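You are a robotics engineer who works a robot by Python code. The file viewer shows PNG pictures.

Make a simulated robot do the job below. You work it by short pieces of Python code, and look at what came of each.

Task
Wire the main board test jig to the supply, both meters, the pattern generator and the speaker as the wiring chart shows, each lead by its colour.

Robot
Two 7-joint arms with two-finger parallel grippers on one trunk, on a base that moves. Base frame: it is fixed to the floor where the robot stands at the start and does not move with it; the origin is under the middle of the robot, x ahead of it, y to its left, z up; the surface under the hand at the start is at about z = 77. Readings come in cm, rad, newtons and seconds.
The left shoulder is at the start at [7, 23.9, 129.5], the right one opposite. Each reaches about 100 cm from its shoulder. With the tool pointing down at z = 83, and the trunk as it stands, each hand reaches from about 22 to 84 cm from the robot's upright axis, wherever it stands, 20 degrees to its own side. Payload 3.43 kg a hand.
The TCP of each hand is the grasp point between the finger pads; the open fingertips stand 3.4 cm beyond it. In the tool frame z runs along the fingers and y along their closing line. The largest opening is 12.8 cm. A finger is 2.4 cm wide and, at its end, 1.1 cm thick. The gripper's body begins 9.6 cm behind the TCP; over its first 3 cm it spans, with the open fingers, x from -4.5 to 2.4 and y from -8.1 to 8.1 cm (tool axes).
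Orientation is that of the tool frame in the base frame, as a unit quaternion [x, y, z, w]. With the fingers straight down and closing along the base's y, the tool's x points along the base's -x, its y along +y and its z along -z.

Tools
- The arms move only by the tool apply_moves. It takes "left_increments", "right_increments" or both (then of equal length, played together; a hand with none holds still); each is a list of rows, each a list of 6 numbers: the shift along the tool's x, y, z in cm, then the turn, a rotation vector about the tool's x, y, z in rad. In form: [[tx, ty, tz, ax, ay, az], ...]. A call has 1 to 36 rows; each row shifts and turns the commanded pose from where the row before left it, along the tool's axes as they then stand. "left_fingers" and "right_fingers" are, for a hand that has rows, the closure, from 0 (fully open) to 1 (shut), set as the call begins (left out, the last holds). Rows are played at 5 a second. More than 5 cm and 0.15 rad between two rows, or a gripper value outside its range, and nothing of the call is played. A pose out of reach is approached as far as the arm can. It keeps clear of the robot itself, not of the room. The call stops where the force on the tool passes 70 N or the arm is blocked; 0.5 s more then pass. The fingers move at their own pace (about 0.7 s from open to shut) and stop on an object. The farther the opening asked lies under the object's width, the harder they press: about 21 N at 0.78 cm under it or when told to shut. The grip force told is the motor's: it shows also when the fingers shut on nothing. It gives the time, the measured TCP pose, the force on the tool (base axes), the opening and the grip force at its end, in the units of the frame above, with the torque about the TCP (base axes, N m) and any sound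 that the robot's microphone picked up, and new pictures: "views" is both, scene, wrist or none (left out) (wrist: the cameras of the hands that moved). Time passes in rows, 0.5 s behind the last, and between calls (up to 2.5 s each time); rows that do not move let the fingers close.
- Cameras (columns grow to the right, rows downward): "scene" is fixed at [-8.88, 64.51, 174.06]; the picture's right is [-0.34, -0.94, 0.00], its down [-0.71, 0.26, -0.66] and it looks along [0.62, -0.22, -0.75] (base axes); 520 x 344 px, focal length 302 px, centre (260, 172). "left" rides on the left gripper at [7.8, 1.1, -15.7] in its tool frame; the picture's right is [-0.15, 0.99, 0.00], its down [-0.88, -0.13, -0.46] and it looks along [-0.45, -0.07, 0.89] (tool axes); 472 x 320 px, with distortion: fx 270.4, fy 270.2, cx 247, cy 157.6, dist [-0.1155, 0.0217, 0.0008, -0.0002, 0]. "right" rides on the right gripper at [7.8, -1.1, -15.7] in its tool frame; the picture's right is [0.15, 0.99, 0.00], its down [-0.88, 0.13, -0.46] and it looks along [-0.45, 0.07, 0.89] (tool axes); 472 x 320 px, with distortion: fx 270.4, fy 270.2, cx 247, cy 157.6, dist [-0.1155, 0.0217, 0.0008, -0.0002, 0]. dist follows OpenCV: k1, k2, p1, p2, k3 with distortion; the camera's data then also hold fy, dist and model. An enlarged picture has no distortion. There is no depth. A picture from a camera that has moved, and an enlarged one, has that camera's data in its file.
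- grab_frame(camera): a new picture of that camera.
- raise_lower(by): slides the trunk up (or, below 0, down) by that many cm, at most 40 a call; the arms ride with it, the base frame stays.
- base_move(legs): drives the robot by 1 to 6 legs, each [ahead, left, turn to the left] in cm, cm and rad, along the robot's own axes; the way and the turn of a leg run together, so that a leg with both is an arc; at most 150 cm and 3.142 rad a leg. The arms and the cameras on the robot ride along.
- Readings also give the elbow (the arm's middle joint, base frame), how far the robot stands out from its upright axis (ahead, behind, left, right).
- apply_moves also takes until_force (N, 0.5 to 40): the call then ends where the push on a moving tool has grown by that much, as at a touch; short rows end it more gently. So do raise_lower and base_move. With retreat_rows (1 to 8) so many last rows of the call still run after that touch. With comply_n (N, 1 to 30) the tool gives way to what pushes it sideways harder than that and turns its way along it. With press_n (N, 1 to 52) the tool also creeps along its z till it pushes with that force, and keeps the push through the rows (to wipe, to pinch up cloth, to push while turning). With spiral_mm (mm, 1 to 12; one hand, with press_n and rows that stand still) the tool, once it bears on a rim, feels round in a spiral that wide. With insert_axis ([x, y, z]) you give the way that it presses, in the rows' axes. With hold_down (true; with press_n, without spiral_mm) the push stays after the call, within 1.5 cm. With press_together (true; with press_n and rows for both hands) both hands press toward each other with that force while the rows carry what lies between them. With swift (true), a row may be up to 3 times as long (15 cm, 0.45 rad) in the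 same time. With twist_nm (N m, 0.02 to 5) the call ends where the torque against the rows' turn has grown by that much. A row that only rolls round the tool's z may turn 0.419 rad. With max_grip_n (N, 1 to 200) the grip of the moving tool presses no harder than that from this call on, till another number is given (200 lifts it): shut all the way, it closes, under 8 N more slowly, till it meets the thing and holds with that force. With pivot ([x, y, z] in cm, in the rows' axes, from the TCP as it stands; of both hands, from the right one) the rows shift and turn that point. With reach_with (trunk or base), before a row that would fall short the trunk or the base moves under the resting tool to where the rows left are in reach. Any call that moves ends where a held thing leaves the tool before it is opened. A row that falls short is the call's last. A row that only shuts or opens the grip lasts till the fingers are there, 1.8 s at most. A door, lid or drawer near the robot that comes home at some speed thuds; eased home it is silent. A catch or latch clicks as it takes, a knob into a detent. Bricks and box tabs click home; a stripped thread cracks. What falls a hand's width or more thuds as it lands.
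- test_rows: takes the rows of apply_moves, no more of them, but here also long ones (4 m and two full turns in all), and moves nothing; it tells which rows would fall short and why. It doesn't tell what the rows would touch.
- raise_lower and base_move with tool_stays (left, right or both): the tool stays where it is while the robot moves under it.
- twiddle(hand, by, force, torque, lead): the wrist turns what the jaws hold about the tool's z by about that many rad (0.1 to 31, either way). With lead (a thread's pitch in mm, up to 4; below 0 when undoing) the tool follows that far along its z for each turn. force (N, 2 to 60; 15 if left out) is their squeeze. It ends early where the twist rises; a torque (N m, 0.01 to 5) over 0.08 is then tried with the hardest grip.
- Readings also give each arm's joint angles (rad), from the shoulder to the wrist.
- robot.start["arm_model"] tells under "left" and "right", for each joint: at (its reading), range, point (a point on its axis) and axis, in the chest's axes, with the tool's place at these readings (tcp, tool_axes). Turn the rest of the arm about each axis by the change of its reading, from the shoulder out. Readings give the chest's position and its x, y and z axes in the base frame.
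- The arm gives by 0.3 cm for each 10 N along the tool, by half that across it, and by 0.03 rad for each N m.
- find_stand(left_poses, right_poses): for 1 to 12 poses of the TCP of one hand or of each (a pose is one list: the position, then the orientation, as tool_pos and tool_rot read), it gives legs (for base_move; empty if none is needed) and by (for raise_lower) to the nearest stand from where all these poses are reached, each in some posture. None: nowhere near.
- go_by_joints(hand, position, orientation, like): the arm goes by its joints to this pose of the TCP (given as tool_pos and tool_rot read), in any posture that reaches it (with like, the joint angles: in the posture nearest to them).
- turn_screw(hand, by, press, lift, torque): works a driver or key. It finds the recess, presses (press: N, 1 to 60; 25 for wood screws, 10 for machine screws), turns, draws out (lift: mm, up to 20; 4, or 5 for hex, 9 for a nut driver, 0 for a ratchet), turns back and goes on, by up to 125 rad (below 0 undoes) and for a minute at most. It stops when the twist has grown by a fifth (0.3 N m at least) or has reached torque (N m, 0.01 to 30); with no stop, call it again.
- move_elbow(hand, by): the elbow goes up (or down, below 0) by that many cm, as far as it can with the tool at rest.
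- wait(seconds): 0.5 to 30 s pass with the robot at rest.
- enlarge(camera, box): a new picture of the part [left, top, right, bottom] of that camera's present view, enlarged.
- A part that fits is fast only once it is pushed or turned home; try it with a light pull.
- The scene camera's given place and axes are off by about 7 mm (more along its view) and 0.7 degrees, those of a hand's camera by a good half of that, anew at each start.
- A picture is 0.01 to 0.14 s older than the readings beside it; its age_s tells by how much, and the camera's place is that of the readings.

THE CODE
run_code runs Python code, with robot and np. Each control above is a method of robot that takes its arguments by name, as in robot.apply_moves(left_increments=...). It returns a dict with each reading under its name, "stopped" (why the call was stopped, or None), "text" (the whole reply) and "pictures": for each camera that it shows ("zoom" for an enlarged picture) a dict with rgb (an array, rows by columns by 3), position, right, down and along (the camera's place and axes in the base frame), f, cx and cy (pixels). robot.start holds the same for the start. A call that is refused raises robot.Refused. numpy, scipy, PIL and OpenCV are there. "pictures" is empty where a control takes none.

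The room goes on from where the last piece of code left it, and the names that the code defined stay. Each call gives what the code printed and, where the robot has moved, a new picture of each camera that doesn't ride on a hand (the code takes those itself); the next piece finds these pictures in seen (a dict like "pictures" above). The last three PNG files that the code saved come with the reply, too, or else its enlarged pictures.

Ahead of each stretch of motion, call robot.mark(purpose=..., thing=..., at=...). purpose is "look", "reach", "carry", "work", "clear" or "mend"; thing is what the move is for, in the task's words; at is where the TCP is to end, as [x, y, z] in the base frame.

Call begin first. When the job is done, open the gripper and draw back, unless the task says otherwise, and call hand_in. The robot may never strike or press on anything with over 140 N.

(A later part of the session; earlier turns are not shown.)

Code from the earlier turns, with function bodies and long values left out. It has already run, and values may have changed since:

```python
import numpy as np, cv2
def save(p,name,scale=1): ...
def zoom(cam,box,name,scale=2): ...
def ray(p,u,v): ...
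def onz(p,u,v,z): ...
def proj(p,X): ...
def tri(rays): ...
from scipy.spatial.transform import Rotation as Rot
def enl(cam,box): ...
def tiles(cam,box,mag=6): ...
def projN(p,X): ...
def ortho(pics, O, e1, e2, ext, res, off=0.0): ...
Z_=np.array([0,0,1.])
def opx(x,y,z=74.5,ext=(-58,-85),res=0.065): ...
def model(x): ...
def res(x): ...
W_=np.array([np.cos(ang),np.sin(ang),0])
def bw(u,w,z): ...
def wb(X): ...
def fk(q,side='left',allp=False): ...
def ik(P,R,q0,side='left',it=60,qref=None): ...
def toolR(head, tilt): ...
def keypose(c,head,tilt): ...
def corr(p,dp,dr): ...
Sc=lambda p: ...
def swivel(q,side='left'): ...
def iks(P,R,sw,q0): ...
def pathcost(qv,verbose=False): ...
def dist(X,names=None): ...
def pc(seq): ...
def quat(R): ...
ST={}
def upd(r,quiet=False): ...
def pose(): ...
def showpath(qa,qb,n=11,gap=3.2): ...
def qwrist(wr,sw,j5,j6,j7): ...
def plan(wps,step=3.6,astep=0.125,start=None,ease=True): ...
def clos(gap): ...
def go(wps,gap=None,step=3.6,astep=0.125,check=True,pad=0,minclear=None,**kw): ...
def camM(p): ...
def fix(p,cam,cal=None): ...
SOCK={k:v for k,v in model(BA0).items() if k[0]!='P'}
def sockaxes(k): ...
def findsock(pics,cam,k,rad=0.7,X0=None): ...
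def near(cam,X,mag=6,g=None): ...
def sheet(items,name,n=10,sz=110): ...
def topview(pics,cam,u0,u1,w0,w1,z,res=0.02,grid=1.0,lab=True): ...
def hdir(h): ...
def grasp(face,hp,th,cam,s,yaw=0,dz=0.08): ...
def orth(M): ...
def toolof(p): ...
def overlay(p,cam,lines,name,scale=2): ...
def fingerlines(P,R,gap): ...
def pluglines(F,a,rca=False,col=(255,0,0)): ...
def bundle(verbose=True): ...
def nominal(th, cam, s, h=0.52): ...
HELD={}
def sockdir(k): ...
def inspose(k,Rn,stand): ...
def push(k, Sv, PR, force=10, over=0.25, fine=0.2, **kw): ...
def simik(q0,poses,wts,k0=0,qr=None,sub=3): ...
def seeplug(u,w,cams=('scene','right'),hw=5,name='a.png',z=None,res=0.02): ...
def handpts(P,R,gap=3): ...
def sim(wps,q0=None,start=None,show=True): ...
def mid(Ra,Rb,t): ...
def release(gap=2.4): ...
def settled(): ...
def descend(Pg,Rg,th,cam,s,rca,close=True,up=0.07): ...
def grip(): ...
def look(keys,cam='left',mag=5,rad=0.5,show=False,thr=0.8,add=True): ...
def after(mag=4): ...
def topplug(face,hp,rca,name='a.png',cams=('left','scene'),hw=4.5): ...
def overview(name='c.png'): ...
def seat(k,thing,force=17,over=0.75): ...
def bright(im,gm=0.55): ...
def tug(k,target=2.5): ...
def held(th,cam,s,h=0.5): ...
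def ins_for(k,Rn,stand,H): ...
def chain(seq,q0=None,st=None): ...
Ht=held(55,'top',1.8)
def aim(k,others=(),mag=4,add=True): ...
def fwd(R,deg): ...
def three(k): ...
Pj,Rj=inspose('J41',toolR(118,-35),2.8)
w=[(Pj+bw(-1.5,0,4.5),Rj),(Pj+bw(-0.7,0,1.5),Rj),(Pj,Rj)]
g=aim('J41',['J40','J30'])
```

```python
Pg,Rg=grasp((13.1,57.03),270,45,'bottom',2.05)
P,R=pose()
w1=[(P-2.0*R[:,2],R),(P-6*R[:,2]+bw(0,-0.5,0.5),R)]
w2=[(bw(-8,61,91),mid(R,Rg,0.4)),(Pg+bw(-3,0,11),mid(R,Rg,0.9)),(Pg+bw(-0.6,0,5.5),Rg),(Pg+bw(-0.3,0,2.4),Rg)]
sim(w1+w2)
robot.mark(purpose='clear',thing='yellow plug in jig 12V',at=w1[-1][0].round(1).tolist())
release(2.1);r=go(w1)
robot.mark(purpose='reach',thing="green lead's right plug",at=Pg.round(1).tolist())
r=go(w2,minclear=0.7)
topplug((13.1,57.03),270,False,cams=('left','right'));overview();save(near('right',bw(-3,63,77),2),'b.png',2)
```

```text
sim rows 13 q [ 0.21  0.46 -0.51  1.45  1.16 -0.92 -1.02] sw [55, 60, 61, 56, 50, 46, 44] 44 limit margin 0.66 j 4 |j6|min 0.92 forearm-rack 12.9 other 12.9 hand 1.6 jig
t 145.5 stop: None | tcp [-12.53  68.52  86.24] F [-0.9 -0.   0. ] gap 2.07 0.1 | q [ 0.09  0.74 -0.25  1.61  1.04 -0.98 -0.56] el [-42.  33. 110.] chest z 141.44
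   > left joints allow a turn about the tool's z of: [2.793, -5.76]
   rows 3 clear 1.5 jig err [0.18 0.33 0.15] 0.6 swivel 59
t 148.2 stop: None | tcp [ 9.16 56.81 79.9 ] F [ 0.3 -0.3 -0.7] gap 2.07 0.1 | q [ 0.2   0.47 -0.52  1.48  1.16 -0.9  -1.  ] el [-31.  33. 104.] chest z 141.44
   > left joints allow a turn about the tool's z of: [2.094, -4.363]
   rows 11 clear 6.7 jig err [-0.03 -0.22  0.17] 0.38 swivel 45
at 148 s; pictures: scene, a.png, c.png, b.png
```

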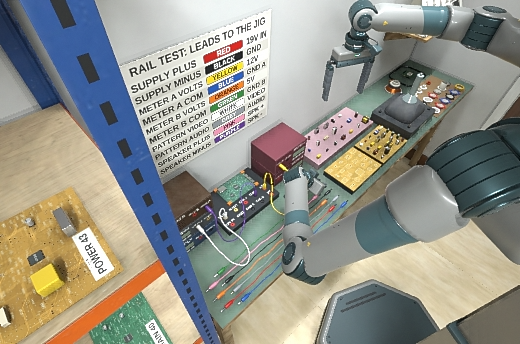

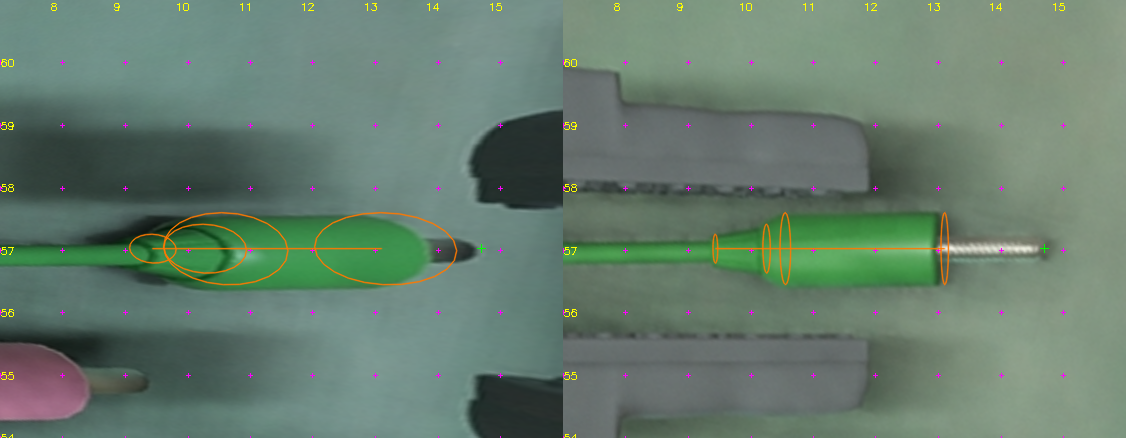

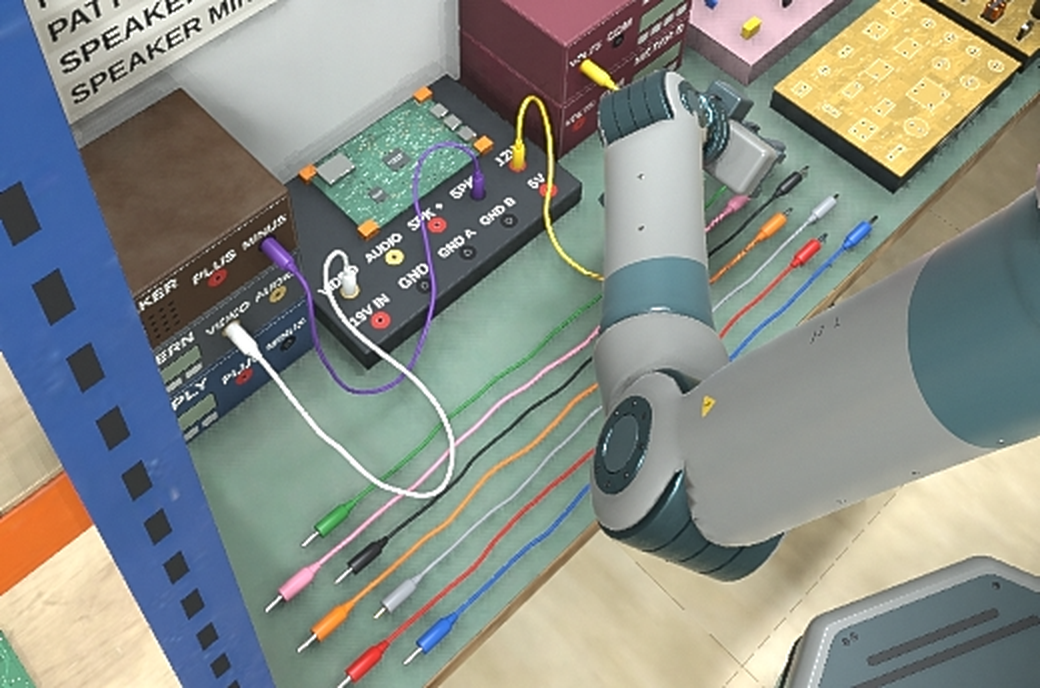

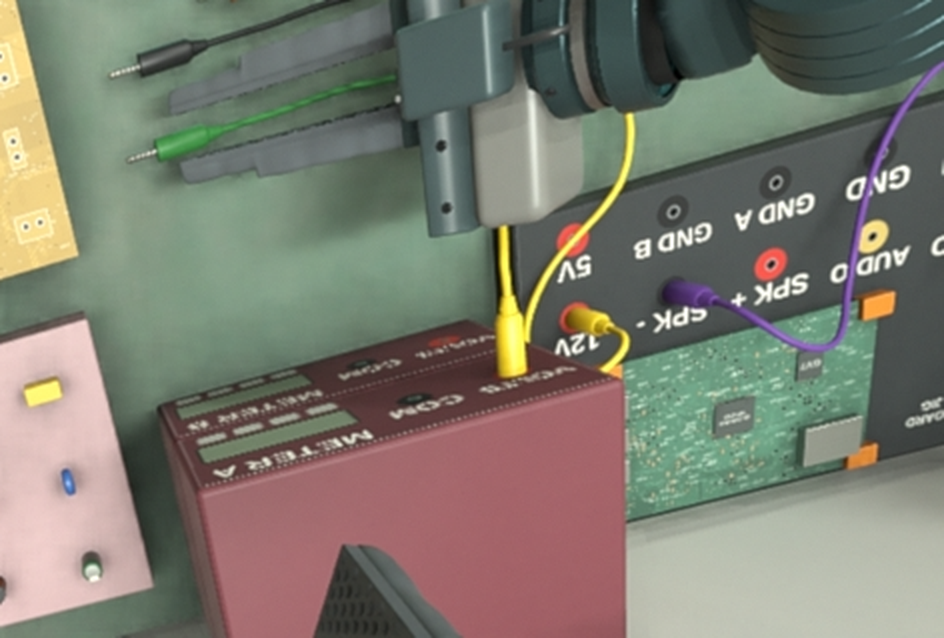

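```python
Pg,Rg=grasp((12.98,57.0+0.1),270,45,'bottom',2.05)
ok=descend(Pg,Rg,45,'bottom',2.05,False);print(ok)
```

```text
t 151.7 stop: None | tcp [ 9.41 57.26 77.32] F [ 0.2 -0.1  0. ] gap 2.07 0.2 | q [ 0.22  0.44 -0.53  1.38  1.18 -0.88 -1.08] el [-29.  34. 104.] chest z 141.44
   > left joints allow a turn about the tool's z of: [1.92, -4.538]
   > a touch in row 12; it went on from row 14
corner [11.09 57.25 74.06] err [ 0.18  0.16 -0.02]
gap 1.05 20.8 [0.2 0.5 1. ]
True
at 152 s; pictures: scene, a.png
```

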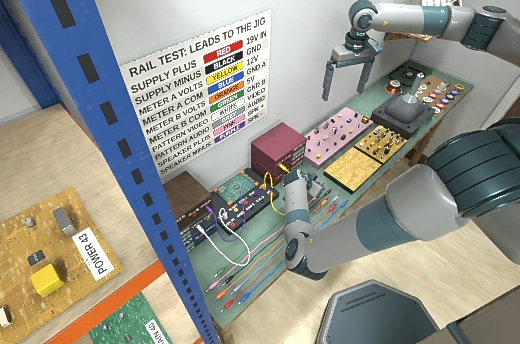

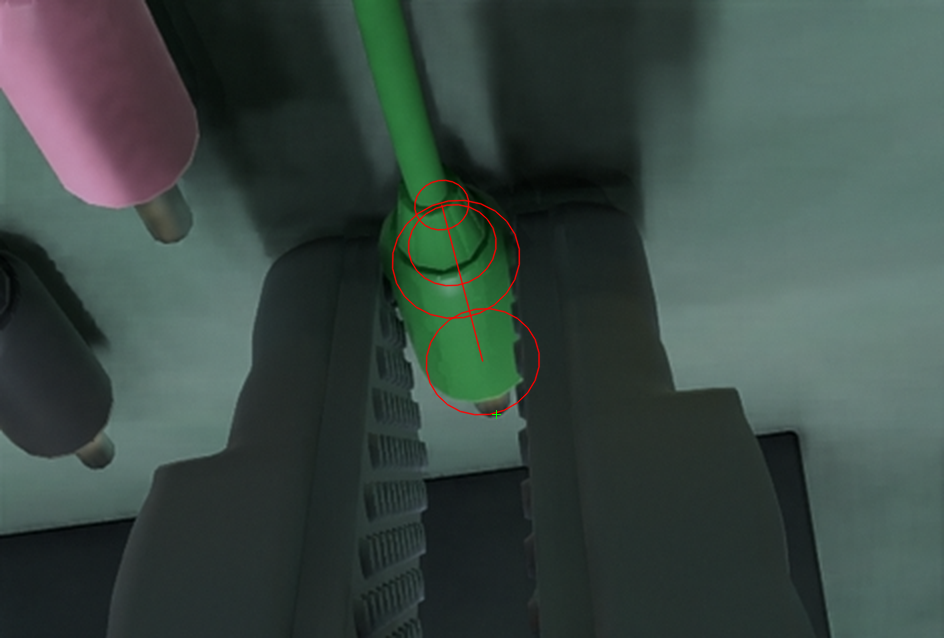

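```python
def sethold(s,h,y=0.0):
    F,a=nominal(HELD['th'],HELD['cam'],s,h);HELD.update(F=F+[0,y,0],a=a,s=s)
sethold(1.85,0.46,-0.05)
P,R=pose();Rn=toolR(180,-45);Pi,Ri=inspose('M10',Rn,3.0)
robot.mark(purpose='carry',thing='green lead to meter B COM',at=inspose('M10',Rn,0)[0].round(1).tolist())
w=[(P+bw(-0.3,0,3),R),(Pi+bw(1.5,-3,1.5),mid(R,Ri,0.65)),(Pi,Ri)]
sim(w);r=go(w,minclear=0.7)
g=aim('M10',['M00','M11']);overview()
```

```text
sim rows 15 q [ 0.04 -0.32  0.17  1.57 -0.58 -0.81  0.36] sw [45, 39, 22, 2, -19] -29 limit margin 0.08 j 2 |j6|min 0.81 forearm-rack 25.2 other 15.0 hand 3.2 meters
t 156.8 stop: None | tcp [ 4.64 63.93 80.64] F [0.1 0.4 0.4] gap 1.05 21.0 | q [ 0.02 -0.12 -0.1   1.59 -0.56 -0.95  0.65] el [-12.  18.  99.] chest z 141.48
   > left joints allow a turn about the tool's z of: [5.585, -0.175]
   rows 15 clear 3.2 meters err [ 0.09 -0.12 -0.  ] 0.2 swivel -10
M10 0.26 [ 0.51 -0.   -0.36] | M00 0.99 [ 0.04  0.   -0.05] | M11 0.19 [ 0.25 -0.   -0.54] | 
offset [ 0.04  0.   -0.05] lat [-0.02 -0.   -0.07] dist 3.06 axis [-0.005  1.     0.001]
at 157 s; pictures: scene, a.png, c.png
```

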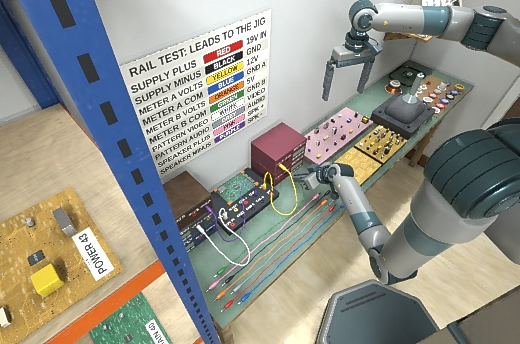

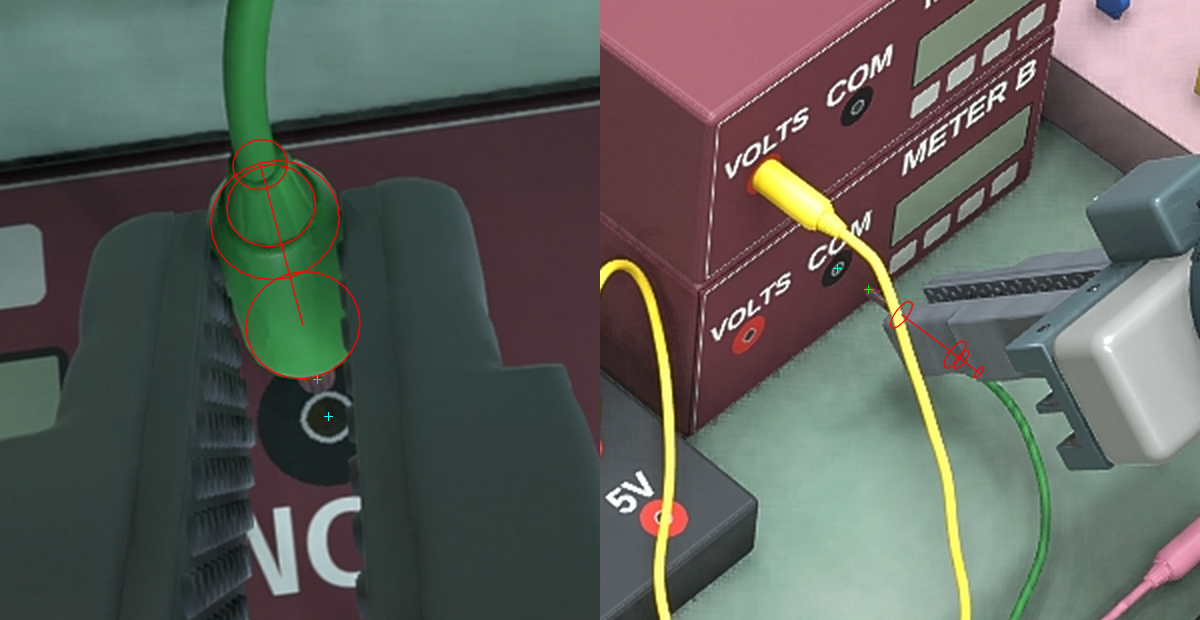

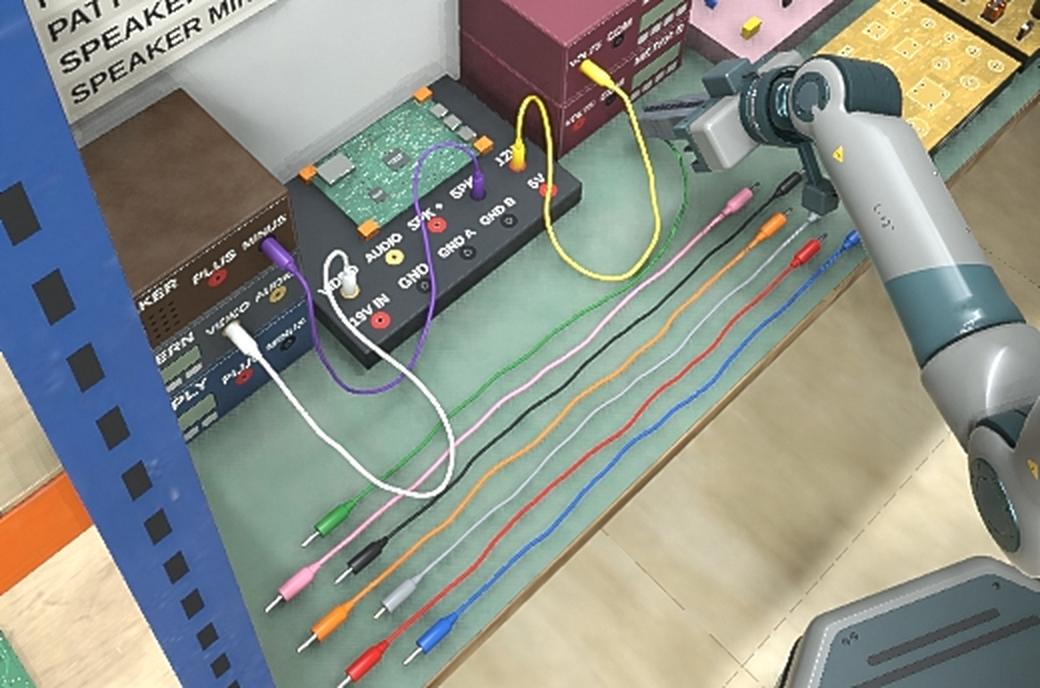

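```python
ok=seat('M10','green plug into meter B COM',force=22,over=0.8)
topplug((-43.6,57.0),90,False,'b.png',cams=('scene',))
```

```text
lateral [-0.02 -0.   -0.07] to go 3.06
t 160.6 stop: None | tcp [ 4.48 67.   80.57] F [ -1.2 -11.9   2.5] gap 1.05 20.8 | q [ 0.09 -0.1  -0.08  1.52 -0.53 -0.95  0.64] el [-12.  21.  99.] chest z 141.38
   > left joints allow a turn about the tool's z of: [5.585, -0.175]
   > heard: snap
left to go 0.06 lat [ 0.14 -0.    0.05] torque [-0.267  0.065  0.01 ]
tug: pull 0.2 moved -0.01 []
SEATED
at 162 s; pictures: scene, a.png, b.png
```

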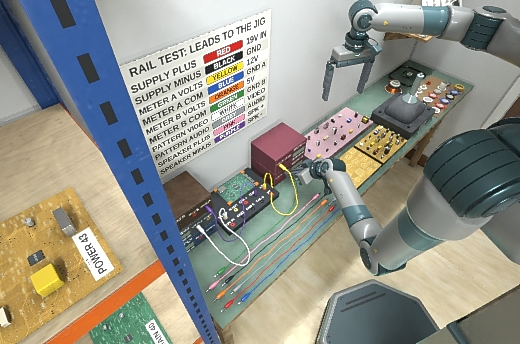

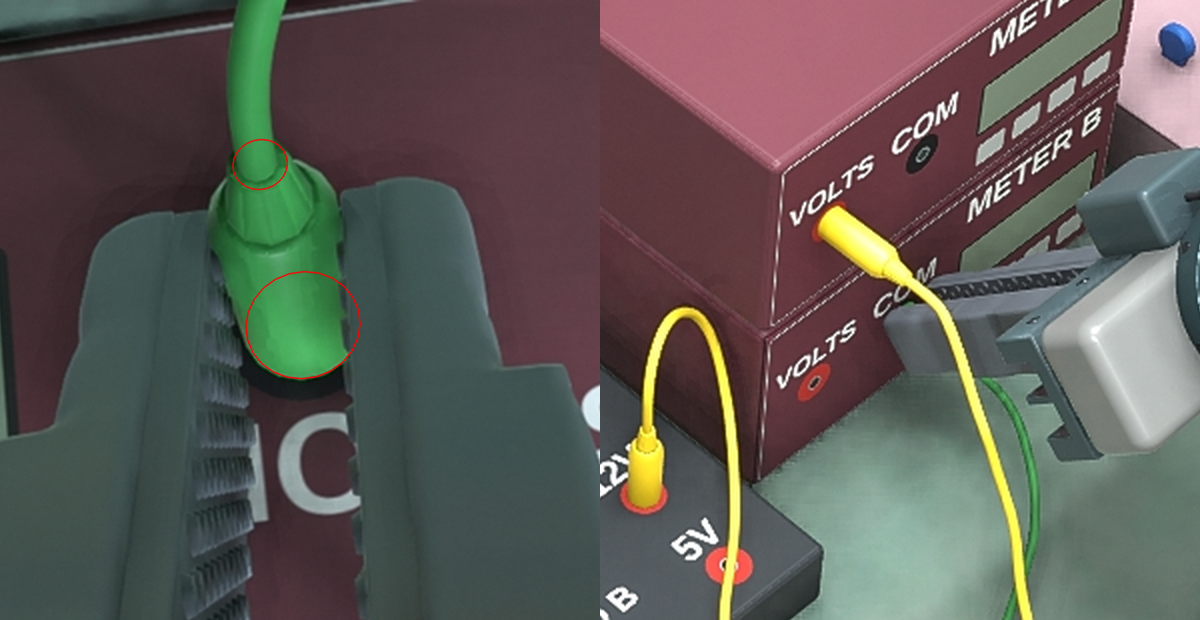

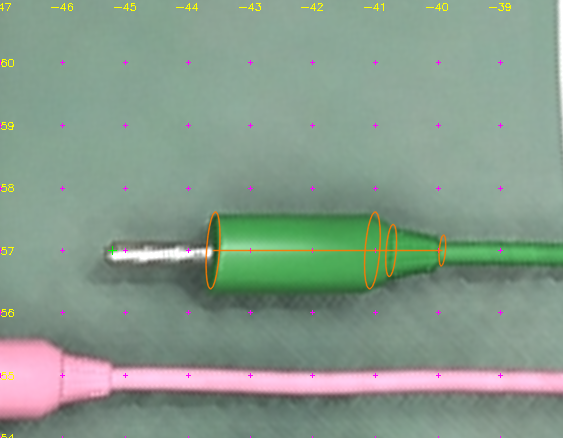

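```python
def tug(k,target=2.5):
    n=sockdir(k);P,R=pose();Fp=-np.array(ST['left_force'])@n;d=(Fp+target)/(21.0 if k[0]=='L' else 17.5);m=max(2,int(np.ceil(d/0.3)))
    r=upd(robot.apply_moves(left_increments=[[*(R.T@(-n*d/m)),0,0,0]]*m),quiet=True)
    P2,_=pose();f=np.array(r['left_force'])@n;mv=(P2-P)@n
    print('tug: pull',round(f,1),'moved',round(mv,2),[l for l in r['text'].split('\n') if 'heard' in l]);return f,mv
Pg,Rg=grasp((-43.65,57.0+0.3),90,55,'top',1.8)
P,R=pose()
w1=[(P-2.0*R[:,2],R),(P-5*R[:,2]+bw(0,-1,0.5),R)]
w2=[(bw(-5,56,90),fwd(mid(R,Rg,0.25),6)),(bw(-21,57,90),fwd(mid(R,Rg,0.6),14)),(Pg+bw(2,0,10),fwd(mid(R,Rg,0.95),6)),(Pg+bw(-0.6,0,5.5),Rg),(Pg+bw(-0.2,0,2.5),Rg)]
q_,st=sim(w1+w2);q_,st=sim([(Pg,Rg)],q_,st)
for hd in (75,60):
    Pj,Rj=ins_for('J30',toolR(hd,-35),2.8,Ht);Rm=toolR(110,30)
    wA=[(Pg+bw(1,-1.5,3),Rg),(Pg+bw(4,-8,5),mid(Rg,Rm,0.4)),(Pg+bw(11,-9,8),Rm)]
    wB=[(bw(-20,57,86),mid(Rm,Rj,0.7)),(Pj+bw(-1.5,-2,2.5),Rj),(Pj,Rj)]
    sim(wA+wB,q_,st)
```

```text
sim rows 22 q [ 0.1   0.62 -0.45  1.37 -0.1  -1.87 -0.89] sw [-7, -2, 16, 34, 50, 62] 61 limit margin -0.02 j 6 |j6|min 0.99 forearm-rack 16.7 other 17.4 hand 1.7 meters
sim rows 1 q [ 0.11  0.59 -0.46  1.28 -0.12 -1.8  -0.88] sw [60] 60 limit margin 0.2 j 6 |j6|min 1.8 forearm-rack 20.3 other 16.0 hand 3.6 jig
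sim rows 18 q [ 0.32  0.47  0.13  1.15  1.   -1.64 -1.69] sw [60, 53, 40, 38, 36, 31] 28 limit margin -0.14 j 6 |j6|min 1.64 forearm-rack 18.8 other 7.4 hand -0.9 lstack
sim rows 19 q [ 0.45  0.5   0.    0.96  1.01 -1.71 -1.94] sw [60, 52, 40, 40, 39, 35, 31] 31 limit margin -0.14 j 6 |j6|min 1.71 forearm-rack 18.8 other 8.4 hand -0.1 lstack
at 162 s; pictures: none, as the robot has not moved
```

```python
Pg,Rg=grasp((7.8,50.87),270,45,'bottom',2.05)
P,R=pose()
w1=[(P-2.0*R[:,2],R),(P-4.5*R[:,2]+bw(0.5,-1,0),R)]
w2=[(bw(4.5,54,85),mid(R,Rg,0.6)),(Pg+bw(-0.5,0,4),Rg),(Pg+bw(-0.2,0,1.5),Rg)]
sim(w1+w2)
robot.mark(purpose='clear',thing='green plug in meter B COM',at=w1[-1][0].round(1).tolist())
release(2.2);r=go(w1)
robot.mark(purpose='reach',thing="orange lead's right plug",at=Pg.round(1).tolist())
r=go(w2,gap=1.65,minclear=0.7)
topplug((7.8,50.87),270,False,cams=('left','right'));overview();save(near('left',Pg+3*Rg[:,2],3),'b.png',2)
```

```text
sim rows 16 q [ 0.24  0.75 -0.93  1.61  1.27 -0.55 -0.83] sw [-7, 0, 21, 45, 66, 75] 75 limit margin 0.29 j 2 |j6|min 0.55 forearm-rack 14.9 other 21.0 hand 1.7 meters
t 163.6 stop: None | tcp [ 4.65 62.63 83.76] F [-0.4  0.5  1.5] gap 2.14 0.0 | q [-0.01 -0.12 -0.12  1.71 -0.55 -1.04  0.61] el [-13.  17.  99.] chest z 141.41
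   > left joints allow a turn about the tool's z of: [5.585, 0.0]
   rows 3 clear 1.2 meters err [-0.31 -0.18  0.03] 0.0 swivel -10
t 167.2 stop: None | tcp [ 4.21 50.83 78.78] F [-0.2  0.1 -0.3] gap 1.63 0.1 | q [ 0.24  0.75 -0.93  1.63  1.26 -0.55 -0.83] el [-40.  36. 110.] chest z 141.42
   > left joints allow a turn about the tool's z of: [5.411, -4.538]
   rows 15 clear 5.3 meters err [ 0.21 -0.04 -0.05] 0.35 swivel 75
at 167 s; pictures: scene, a.png, c.png, b.png
```

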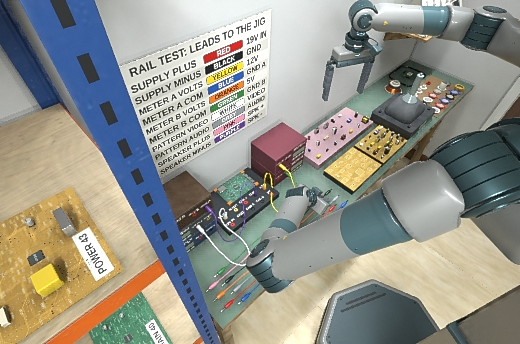

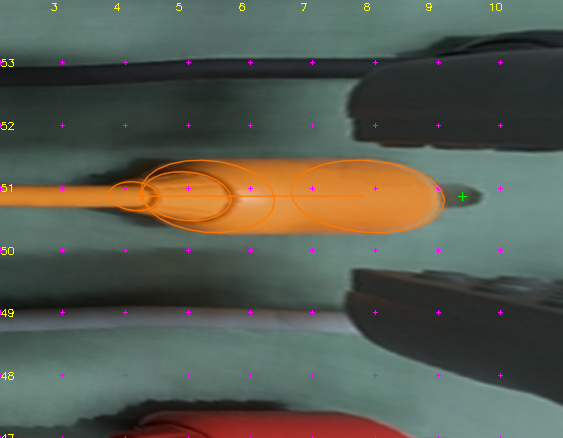

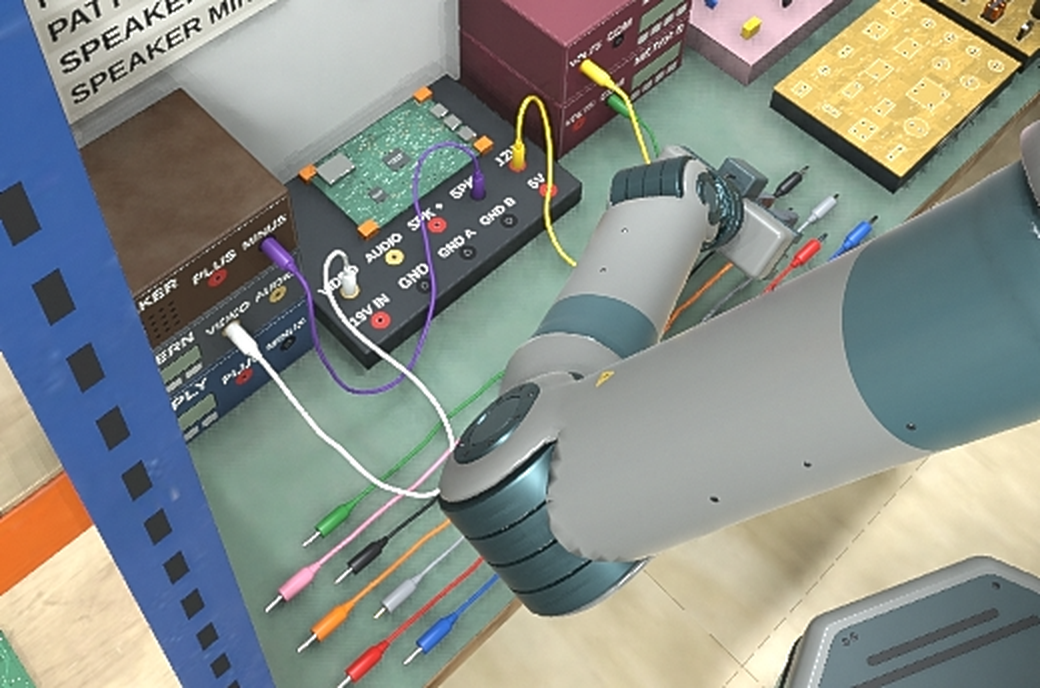

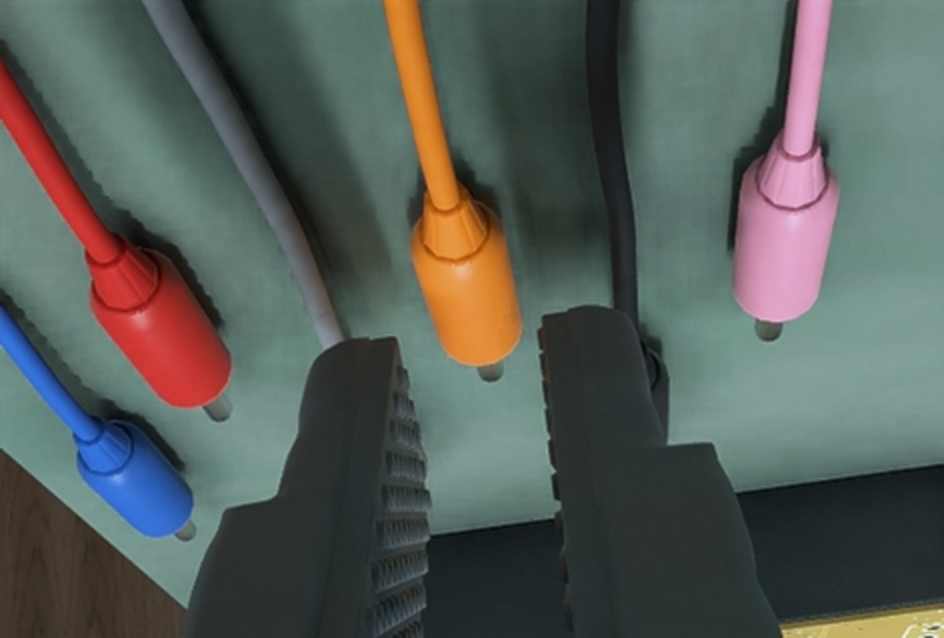

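```python
Pg,Rg=grasp((7.75,50.87),270,45,'bottom',2.05)
ok=descend(Pg,Rg,45,'bottom',2.05,False);print(ok)
```

```text
t 169.2 stop: None | tcp [ 4.01 50.87 77.49] F [0.2 0.1 1.5] gap 1.65 0.0 | q [ 0.23  0.74 -0.94  1.59  1.28 -0.52 -0.86] el [-40.  36. 109.] chest z 141.42
   > left joints allow a turn about the tool's z of: [5.585, -4.538]
   > a touch in row 6; it went on from row 12
corner [ 5.55 50.86 74.19] err [-0.16 -0.02  0.1 ]
gap 1.07 21.0 [0.1 0.3 0.9]
True
at 170 s; pictures: scene, a.png
```

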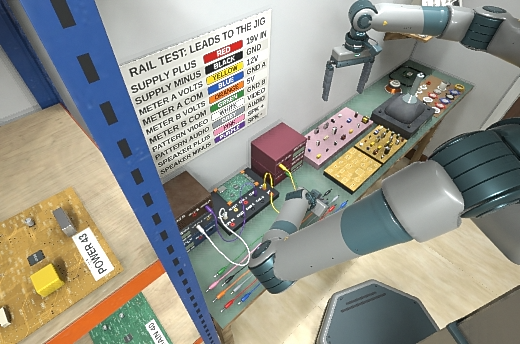

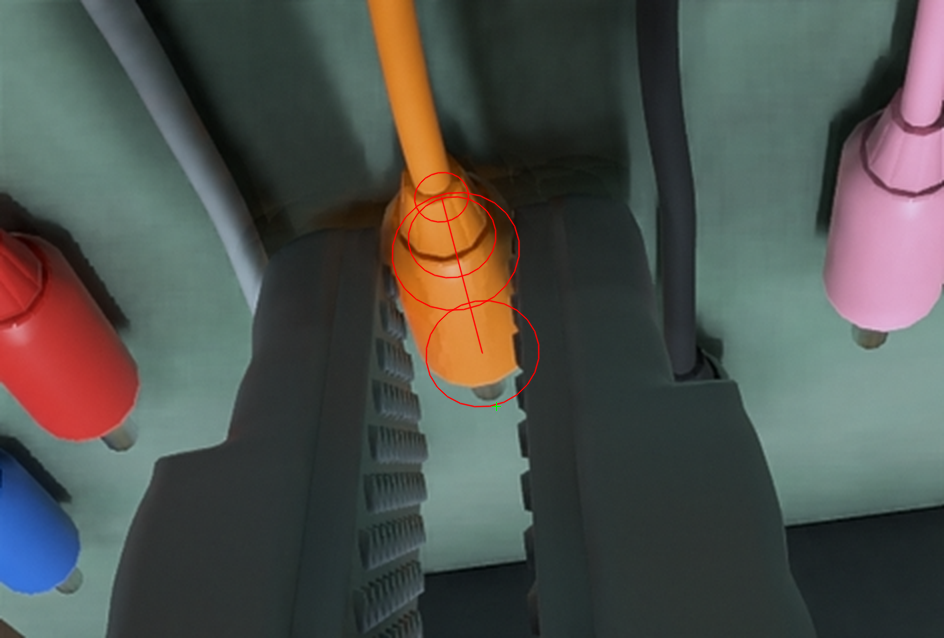

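```python
robot.mark(purpose='mend',thing="shallow grip on the orange plug",at=Pg.round(1).tolist())
def reseat(gap=1.42,fw=0.0):
    P,R=pose();dn=R.T@(-Z_);f=HELD['a']*fw
    r=upd(robot.apply_moves(left_increments=[[*f,0,0,0]]+[[*(dn*0.08),0,0,0]]*7+[[*(-dn*0.06),0,0,0]],left_fingers=clos(gap),until_force=3,retreat_rows=1))
    P,R=settled();cx=-1.2 if HELD['cam']=='top' else 1.2;print('corner',wb(P+R@[cx,0,3.4]).round(2))
    return grip()
reseat(fw=0.08)
```

```text
t 172.2 stop: None | tcp [ 4.14 51.03 77.27] F [-1.4  0.3  0.6] gap 1.47 0.0 | q [ 0.24  0.73 -0.94  1.58  1.28 -0.53 -0.86] el [-39.  36. 109.] chest z 141.41
   > left joints allow a turn about the tool's z of: [5.585, -4.538]
   > a touch in row 8; it went on from row 9
corner [ 5.63 50.99 74.05]
gap 1.06 21.2 [ 0.3 -0.1  0. ]
at 173 s; pictures: scene, a.png
```

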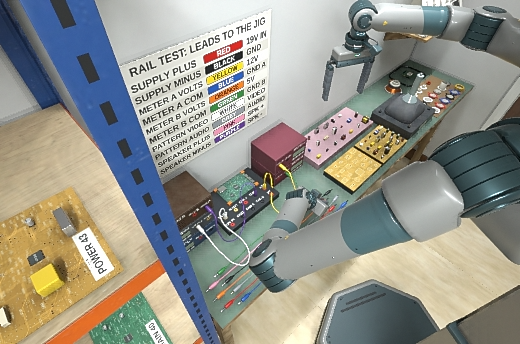

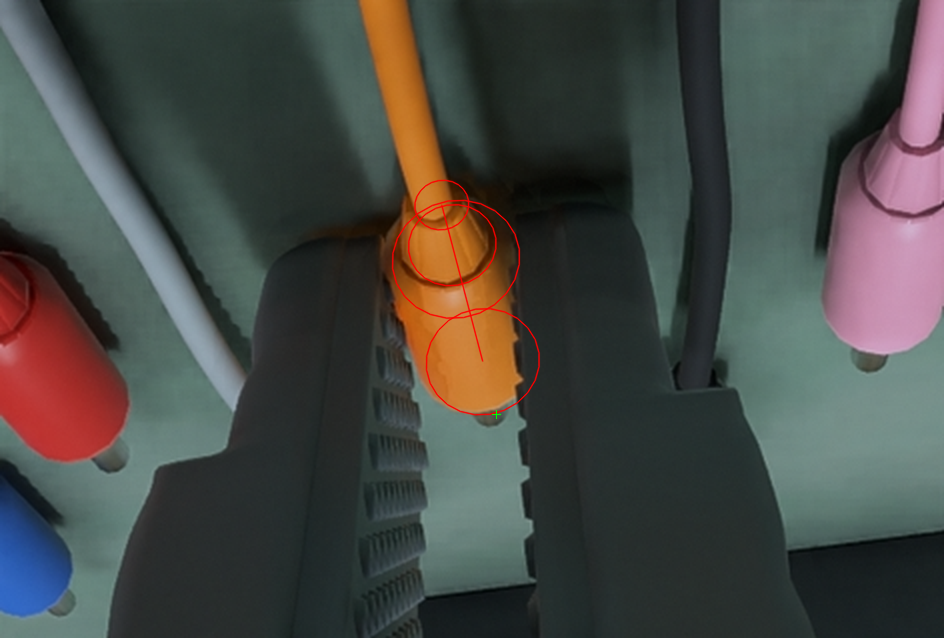

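```python
sethold(2.05,0.52,-0.06)
def rollW(R,deg): return Rot.from_rotvec(W_*np.radians(deg)).as_matrix()@R
P,R=pose();Rn=rollW(toolR(180,-45),22);Pi,Ri=inspose('M00',Rn,3.0)
robot.mark(purpose='carry',thing='orange lead to meter B VOLTS',at=inspose('M00',Rn,0)[0].round(1).tolist())
w=[(P+bw(0,0.3,3),R),(bw(4.5,56,83),mid(R,Ri,0.65)),(Pi+bw(1.5,-3,1),Ri),(Pi,Ri)]
sim(w);r=go(w,minclear=0.7)
g=aim('M00',[]);overview()
```

```text
sim rows 16 q [ 0.08 -0.05 -0.24  1.49 -0.81 -1.17  0.67] sw [75, 58, 34, 12, -3, -2] -2 limit margin 0.34 j 2 |j6|min 0.57 forearm-rack 15.9 other 21.4 hand 1.3 jig
t 177.0 stop: None | tcp [ 1.12 63.71 80.6 ] F [ 0.6 -0.5 -1.2] gap 1.06 20.9 | q [ 0.06 -0.06 -0.22  1.52 -0.82 -1.16  0.65] el [-13.  20.  99.] chest z 141.31
   > left joints allow a turn about the tool's z of: [5.236, -0.524]
   rows 16 clear 1.8 jig err [ 0.15 -0.14  0.19] 0.15 swivel -4
M00 0.66 [0.05 0.   0.05] | 
offset [0.05 0.   0.05] lat [-0.06  0.   -0.26] dist 3.23 axis [ 0.     1.    -0.002]
at 177 s; pictures: scene, a.png, c.png
```

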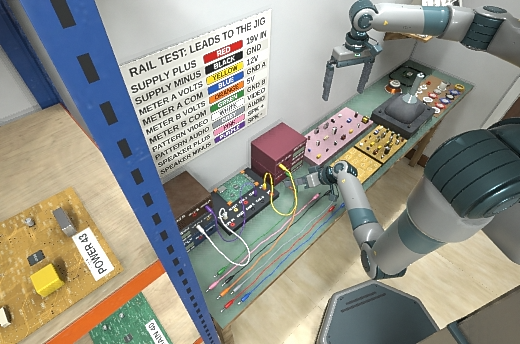

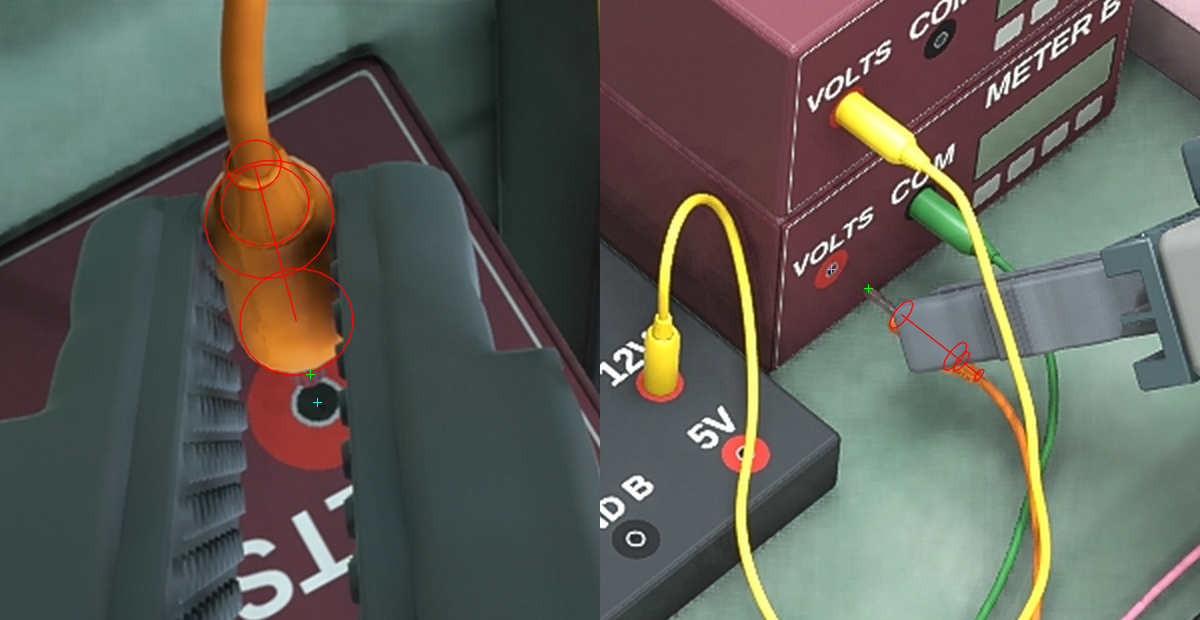

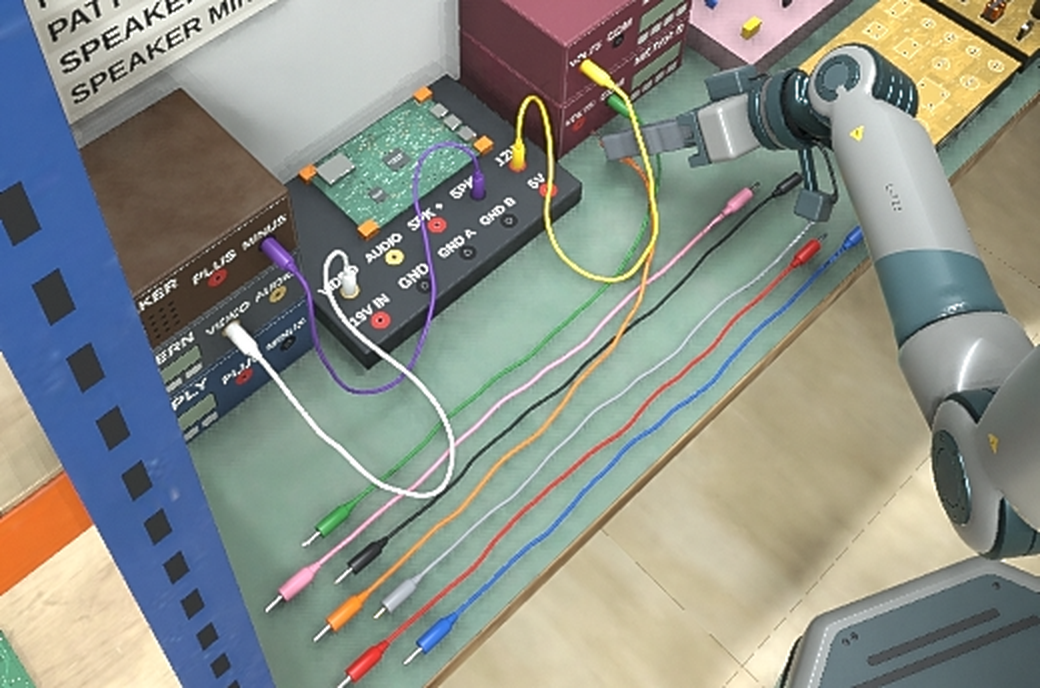

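```python
topplug((-47,50.87),90,False,'c.png',cams=('scene',))
ok=seat('M00','orange plug into meter B VOLTS',force=22,over=0.8)
topplug((-47,50.87),90,False,'b.png',cams=('scene',))
```

```text
lateral [-0.06  0.   -0.26] to go 3.23
t 181.0 stop: None | tcp [ 1.04 66.91 80.31] F [  0.4 -15.3   3. ] gap 1.06 21.1 | q [ 0.13 -0.05 -0.2   1.42 -0.79 -1.14  0.65] el [-13.  23.  99.] chest z 141.5
   > left joints allow a turn about the tool's z of: [5.236, -0.524]
   > heard: snap
left to go -0.05 lat [ 0.   -0.    0.15] torque [-0.212  0.04   0.15 ]
tug: pull 3.3 moved -0.04 []
SEATED
at 182 s; pictures: scene, c.png, a.png, b.png
```

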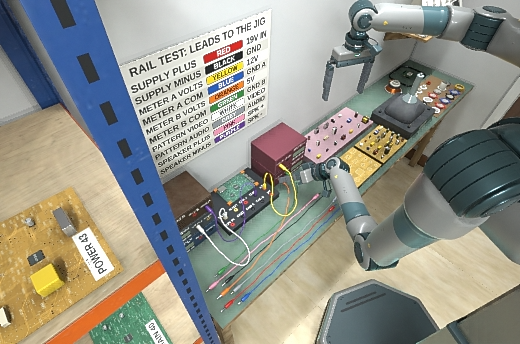

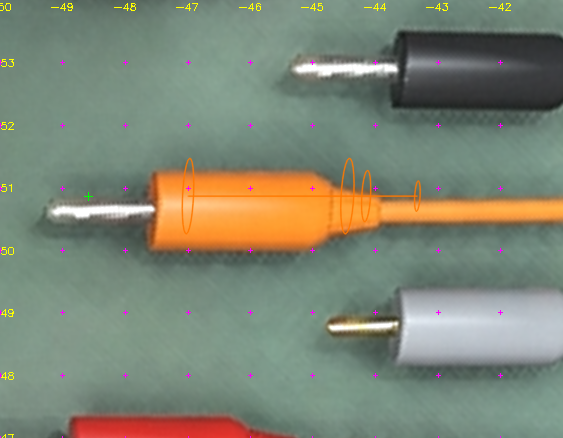

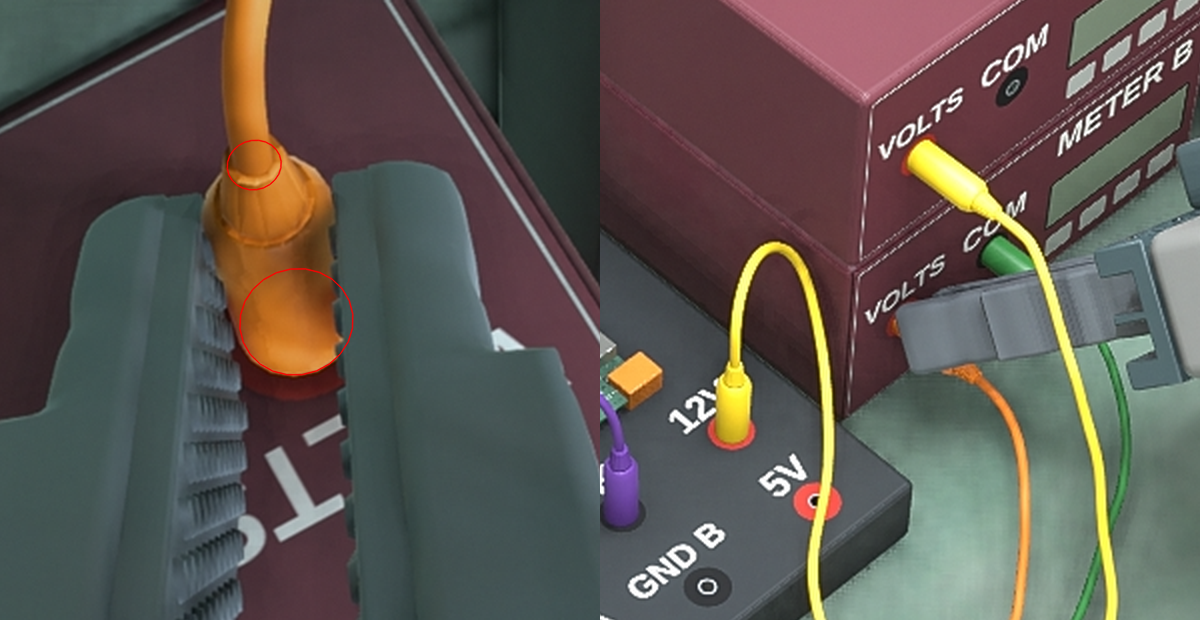

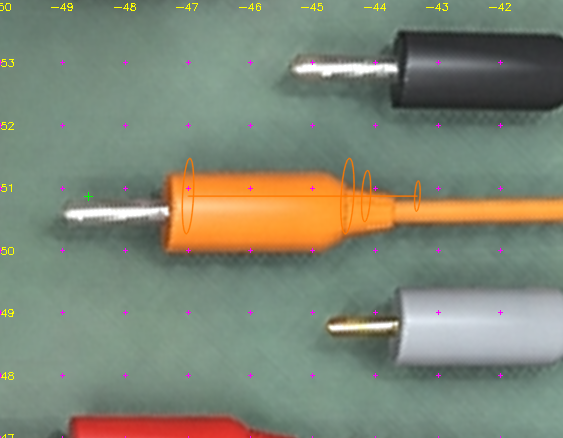

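```python
Pg,Rg=grasp((-47.33,50.62+0.1),90.5,50,'top',1.82)
P,R=pose()
w1=[(P-2.0*R[:,2],R),(P-7*R[:,2]+bw(0.5,-1,0),R)]
w2=[(bw(-5,53,89),fwd(mid(R,Rg,0.3),8)),(bw(-22,52,87),fwd(mid(R,Rg,0.65),16)),(Pg+bw(2.5,0,7),fwd(mid(R,Rg,0.95),5)),(Pg+bw(0.2,0,3.6),Rg),(Pg+bw(0,0,1.6),Rg)]
q_,st=sim(w1+w2);q_,st=sim([(Pg,Rg)],q_,st)
```

```text
sim rows 20 q [-0.16  0.6  -0.19  1.56 -0.15 -1.81 -0.97] sw [-4, -7, 8, 32, 54] 60 limit margin 0.11 j 6 |j6|min 1.16 forearm-rack 19.4 other 19.5 hand 1.9 meters
sim rows 1 q [-0.15  0.58 -0.2   1.51 -0.16 -1.77 -0.96] sw [59] 59 limit margin 0.24 j 6 |j6|min 1.77 forearm-rack 20.3 other 17.9 hand 8.9 rack
at 182 s; pictures: none, as the robot has not moved
```

```python
robot.mark(purpose='clear',thing='orange plug in meter B VOLTS',at=w1[-1][0].round(1).tolist())
release(2.0);r=go(w1)
robot.mark(purpose='reach',thing="orange lead's left plug",at=Pg.round(1).tolist())
r=go(w2,gap=1.65,minclear=0.7)
topplug((-47.33,50.62),90.5,False,cams=('left',));overview();save(near('right',bw(-3,63,77),2),'b.png',2)
```

```text
t 185.6 stop: None | tcp [ 3.12 60.66 84.72] F [ 0.  -0.4  0.6] gap 1.96 0.1 | q [ 0.01 -0.12 -0.26  1.66 -0.87 -1.25  0.58] el [-12.  17.  99.] chest z 141.35
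   > left joints allow a turn about the tool's z of: [5.236, 0.0]
   rows 4 clear 1.4 meters err [-0.22 -0.2  -0.08] 0.11 swivel -9
t 189.8 stop: None | tcp [-43.38  50.52  78.95] F [-0.1 -0.6  0.4] gap 1.66 0.0 | q [-0.17  0.59 -0.18  1.58 -0.16 -1.83 -0.98] el [-41.  23. 106.] chest z 141.42
   > left joints allow a turn about the tool's z of: [2.618, -4.712]
   rows 18 clear 8.1 meters err [ 0.3  -0.24  0.17] 0.7 swivel 58
at 190 s; pictures: scene, a.png, c.png, b.png
```

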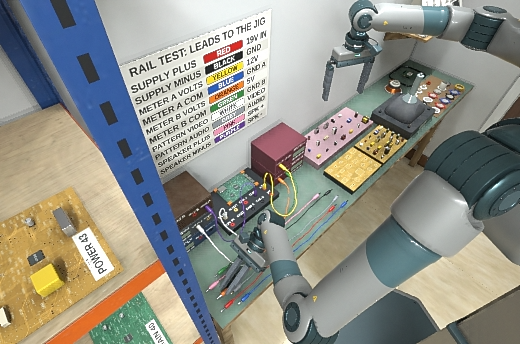

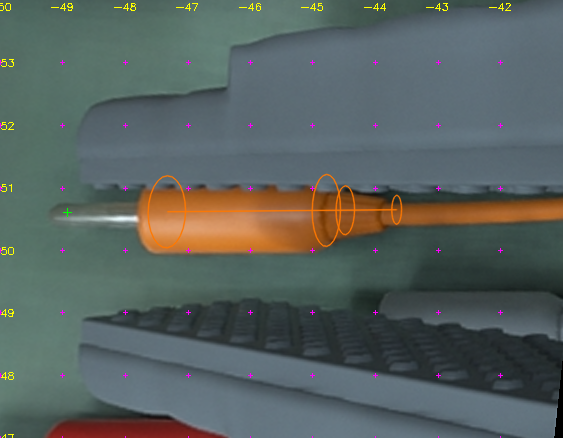

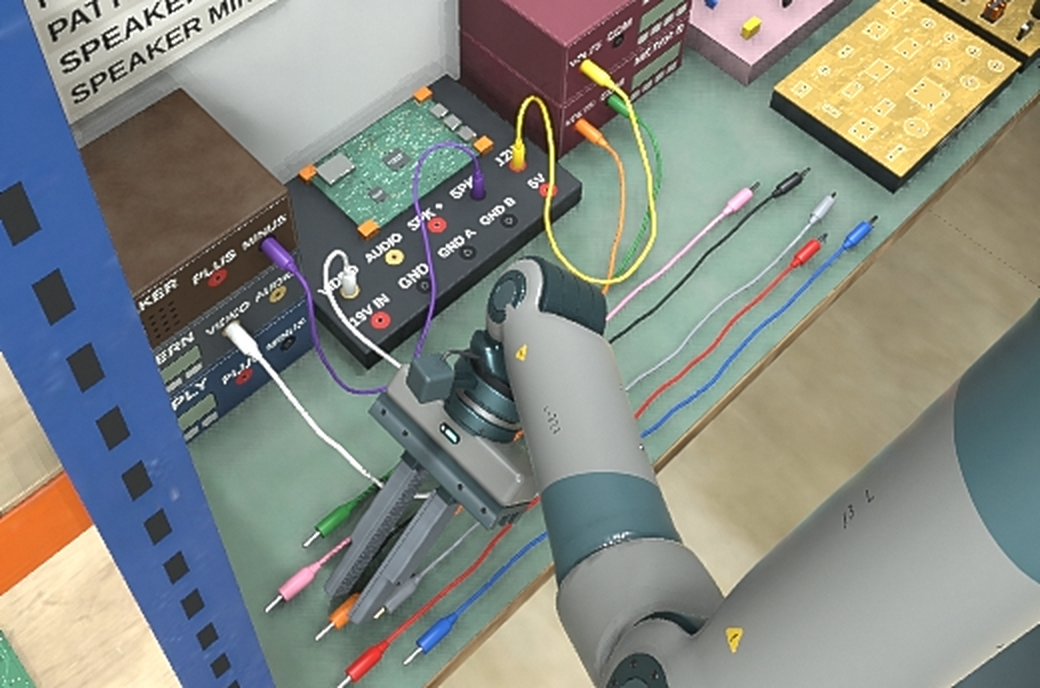

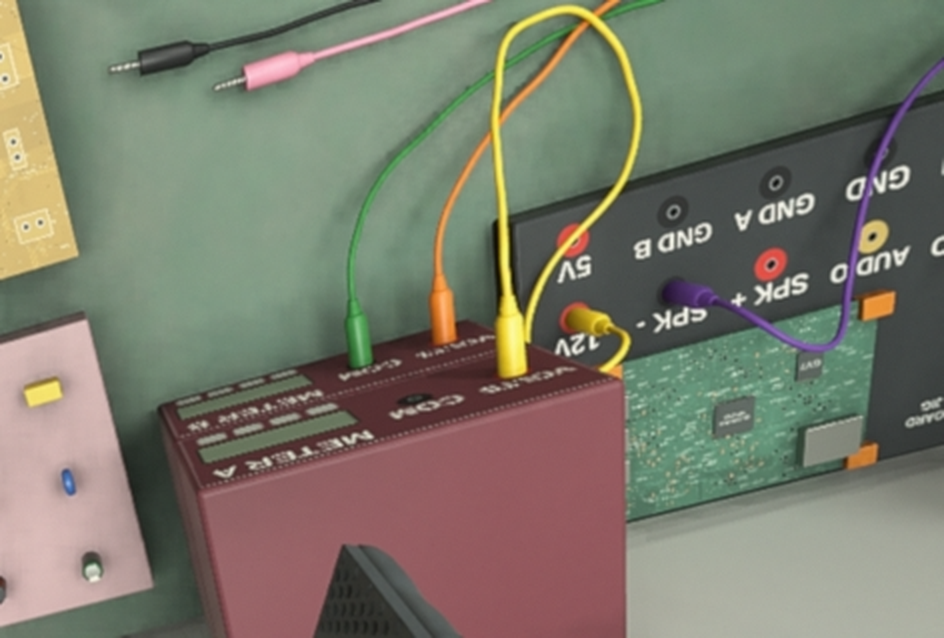

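```python
Pg,Rg=grasp((-47.42,50.56+0.08),90.5,50,'top',1.85)
ok=descend(Pg,Rg,50,'top',1.85,False);print(ok)
```

```text
t 192.7 stop: None | tcp [-43.68  50.91  77.04] F [-0.6 -0.3  0. ] gap 1.66 0.1 | q [-0.16  0.58 -0.19  1.52 -0.17 -1.77 -0.96] el [-41.  23. 105.] chest z 141.42
   > left joints allow a turn about the tool's z of: [2.618, -4.712]
   > a touch in row 9; it went on from row 13
corner [-45.86  50.98  73.99] err [-0.29  0.32 -0.1 ]
gap 1.1 20.7 [0.6 0.7 2. ]
True
at 193 s; pictures: scene, a.png
```

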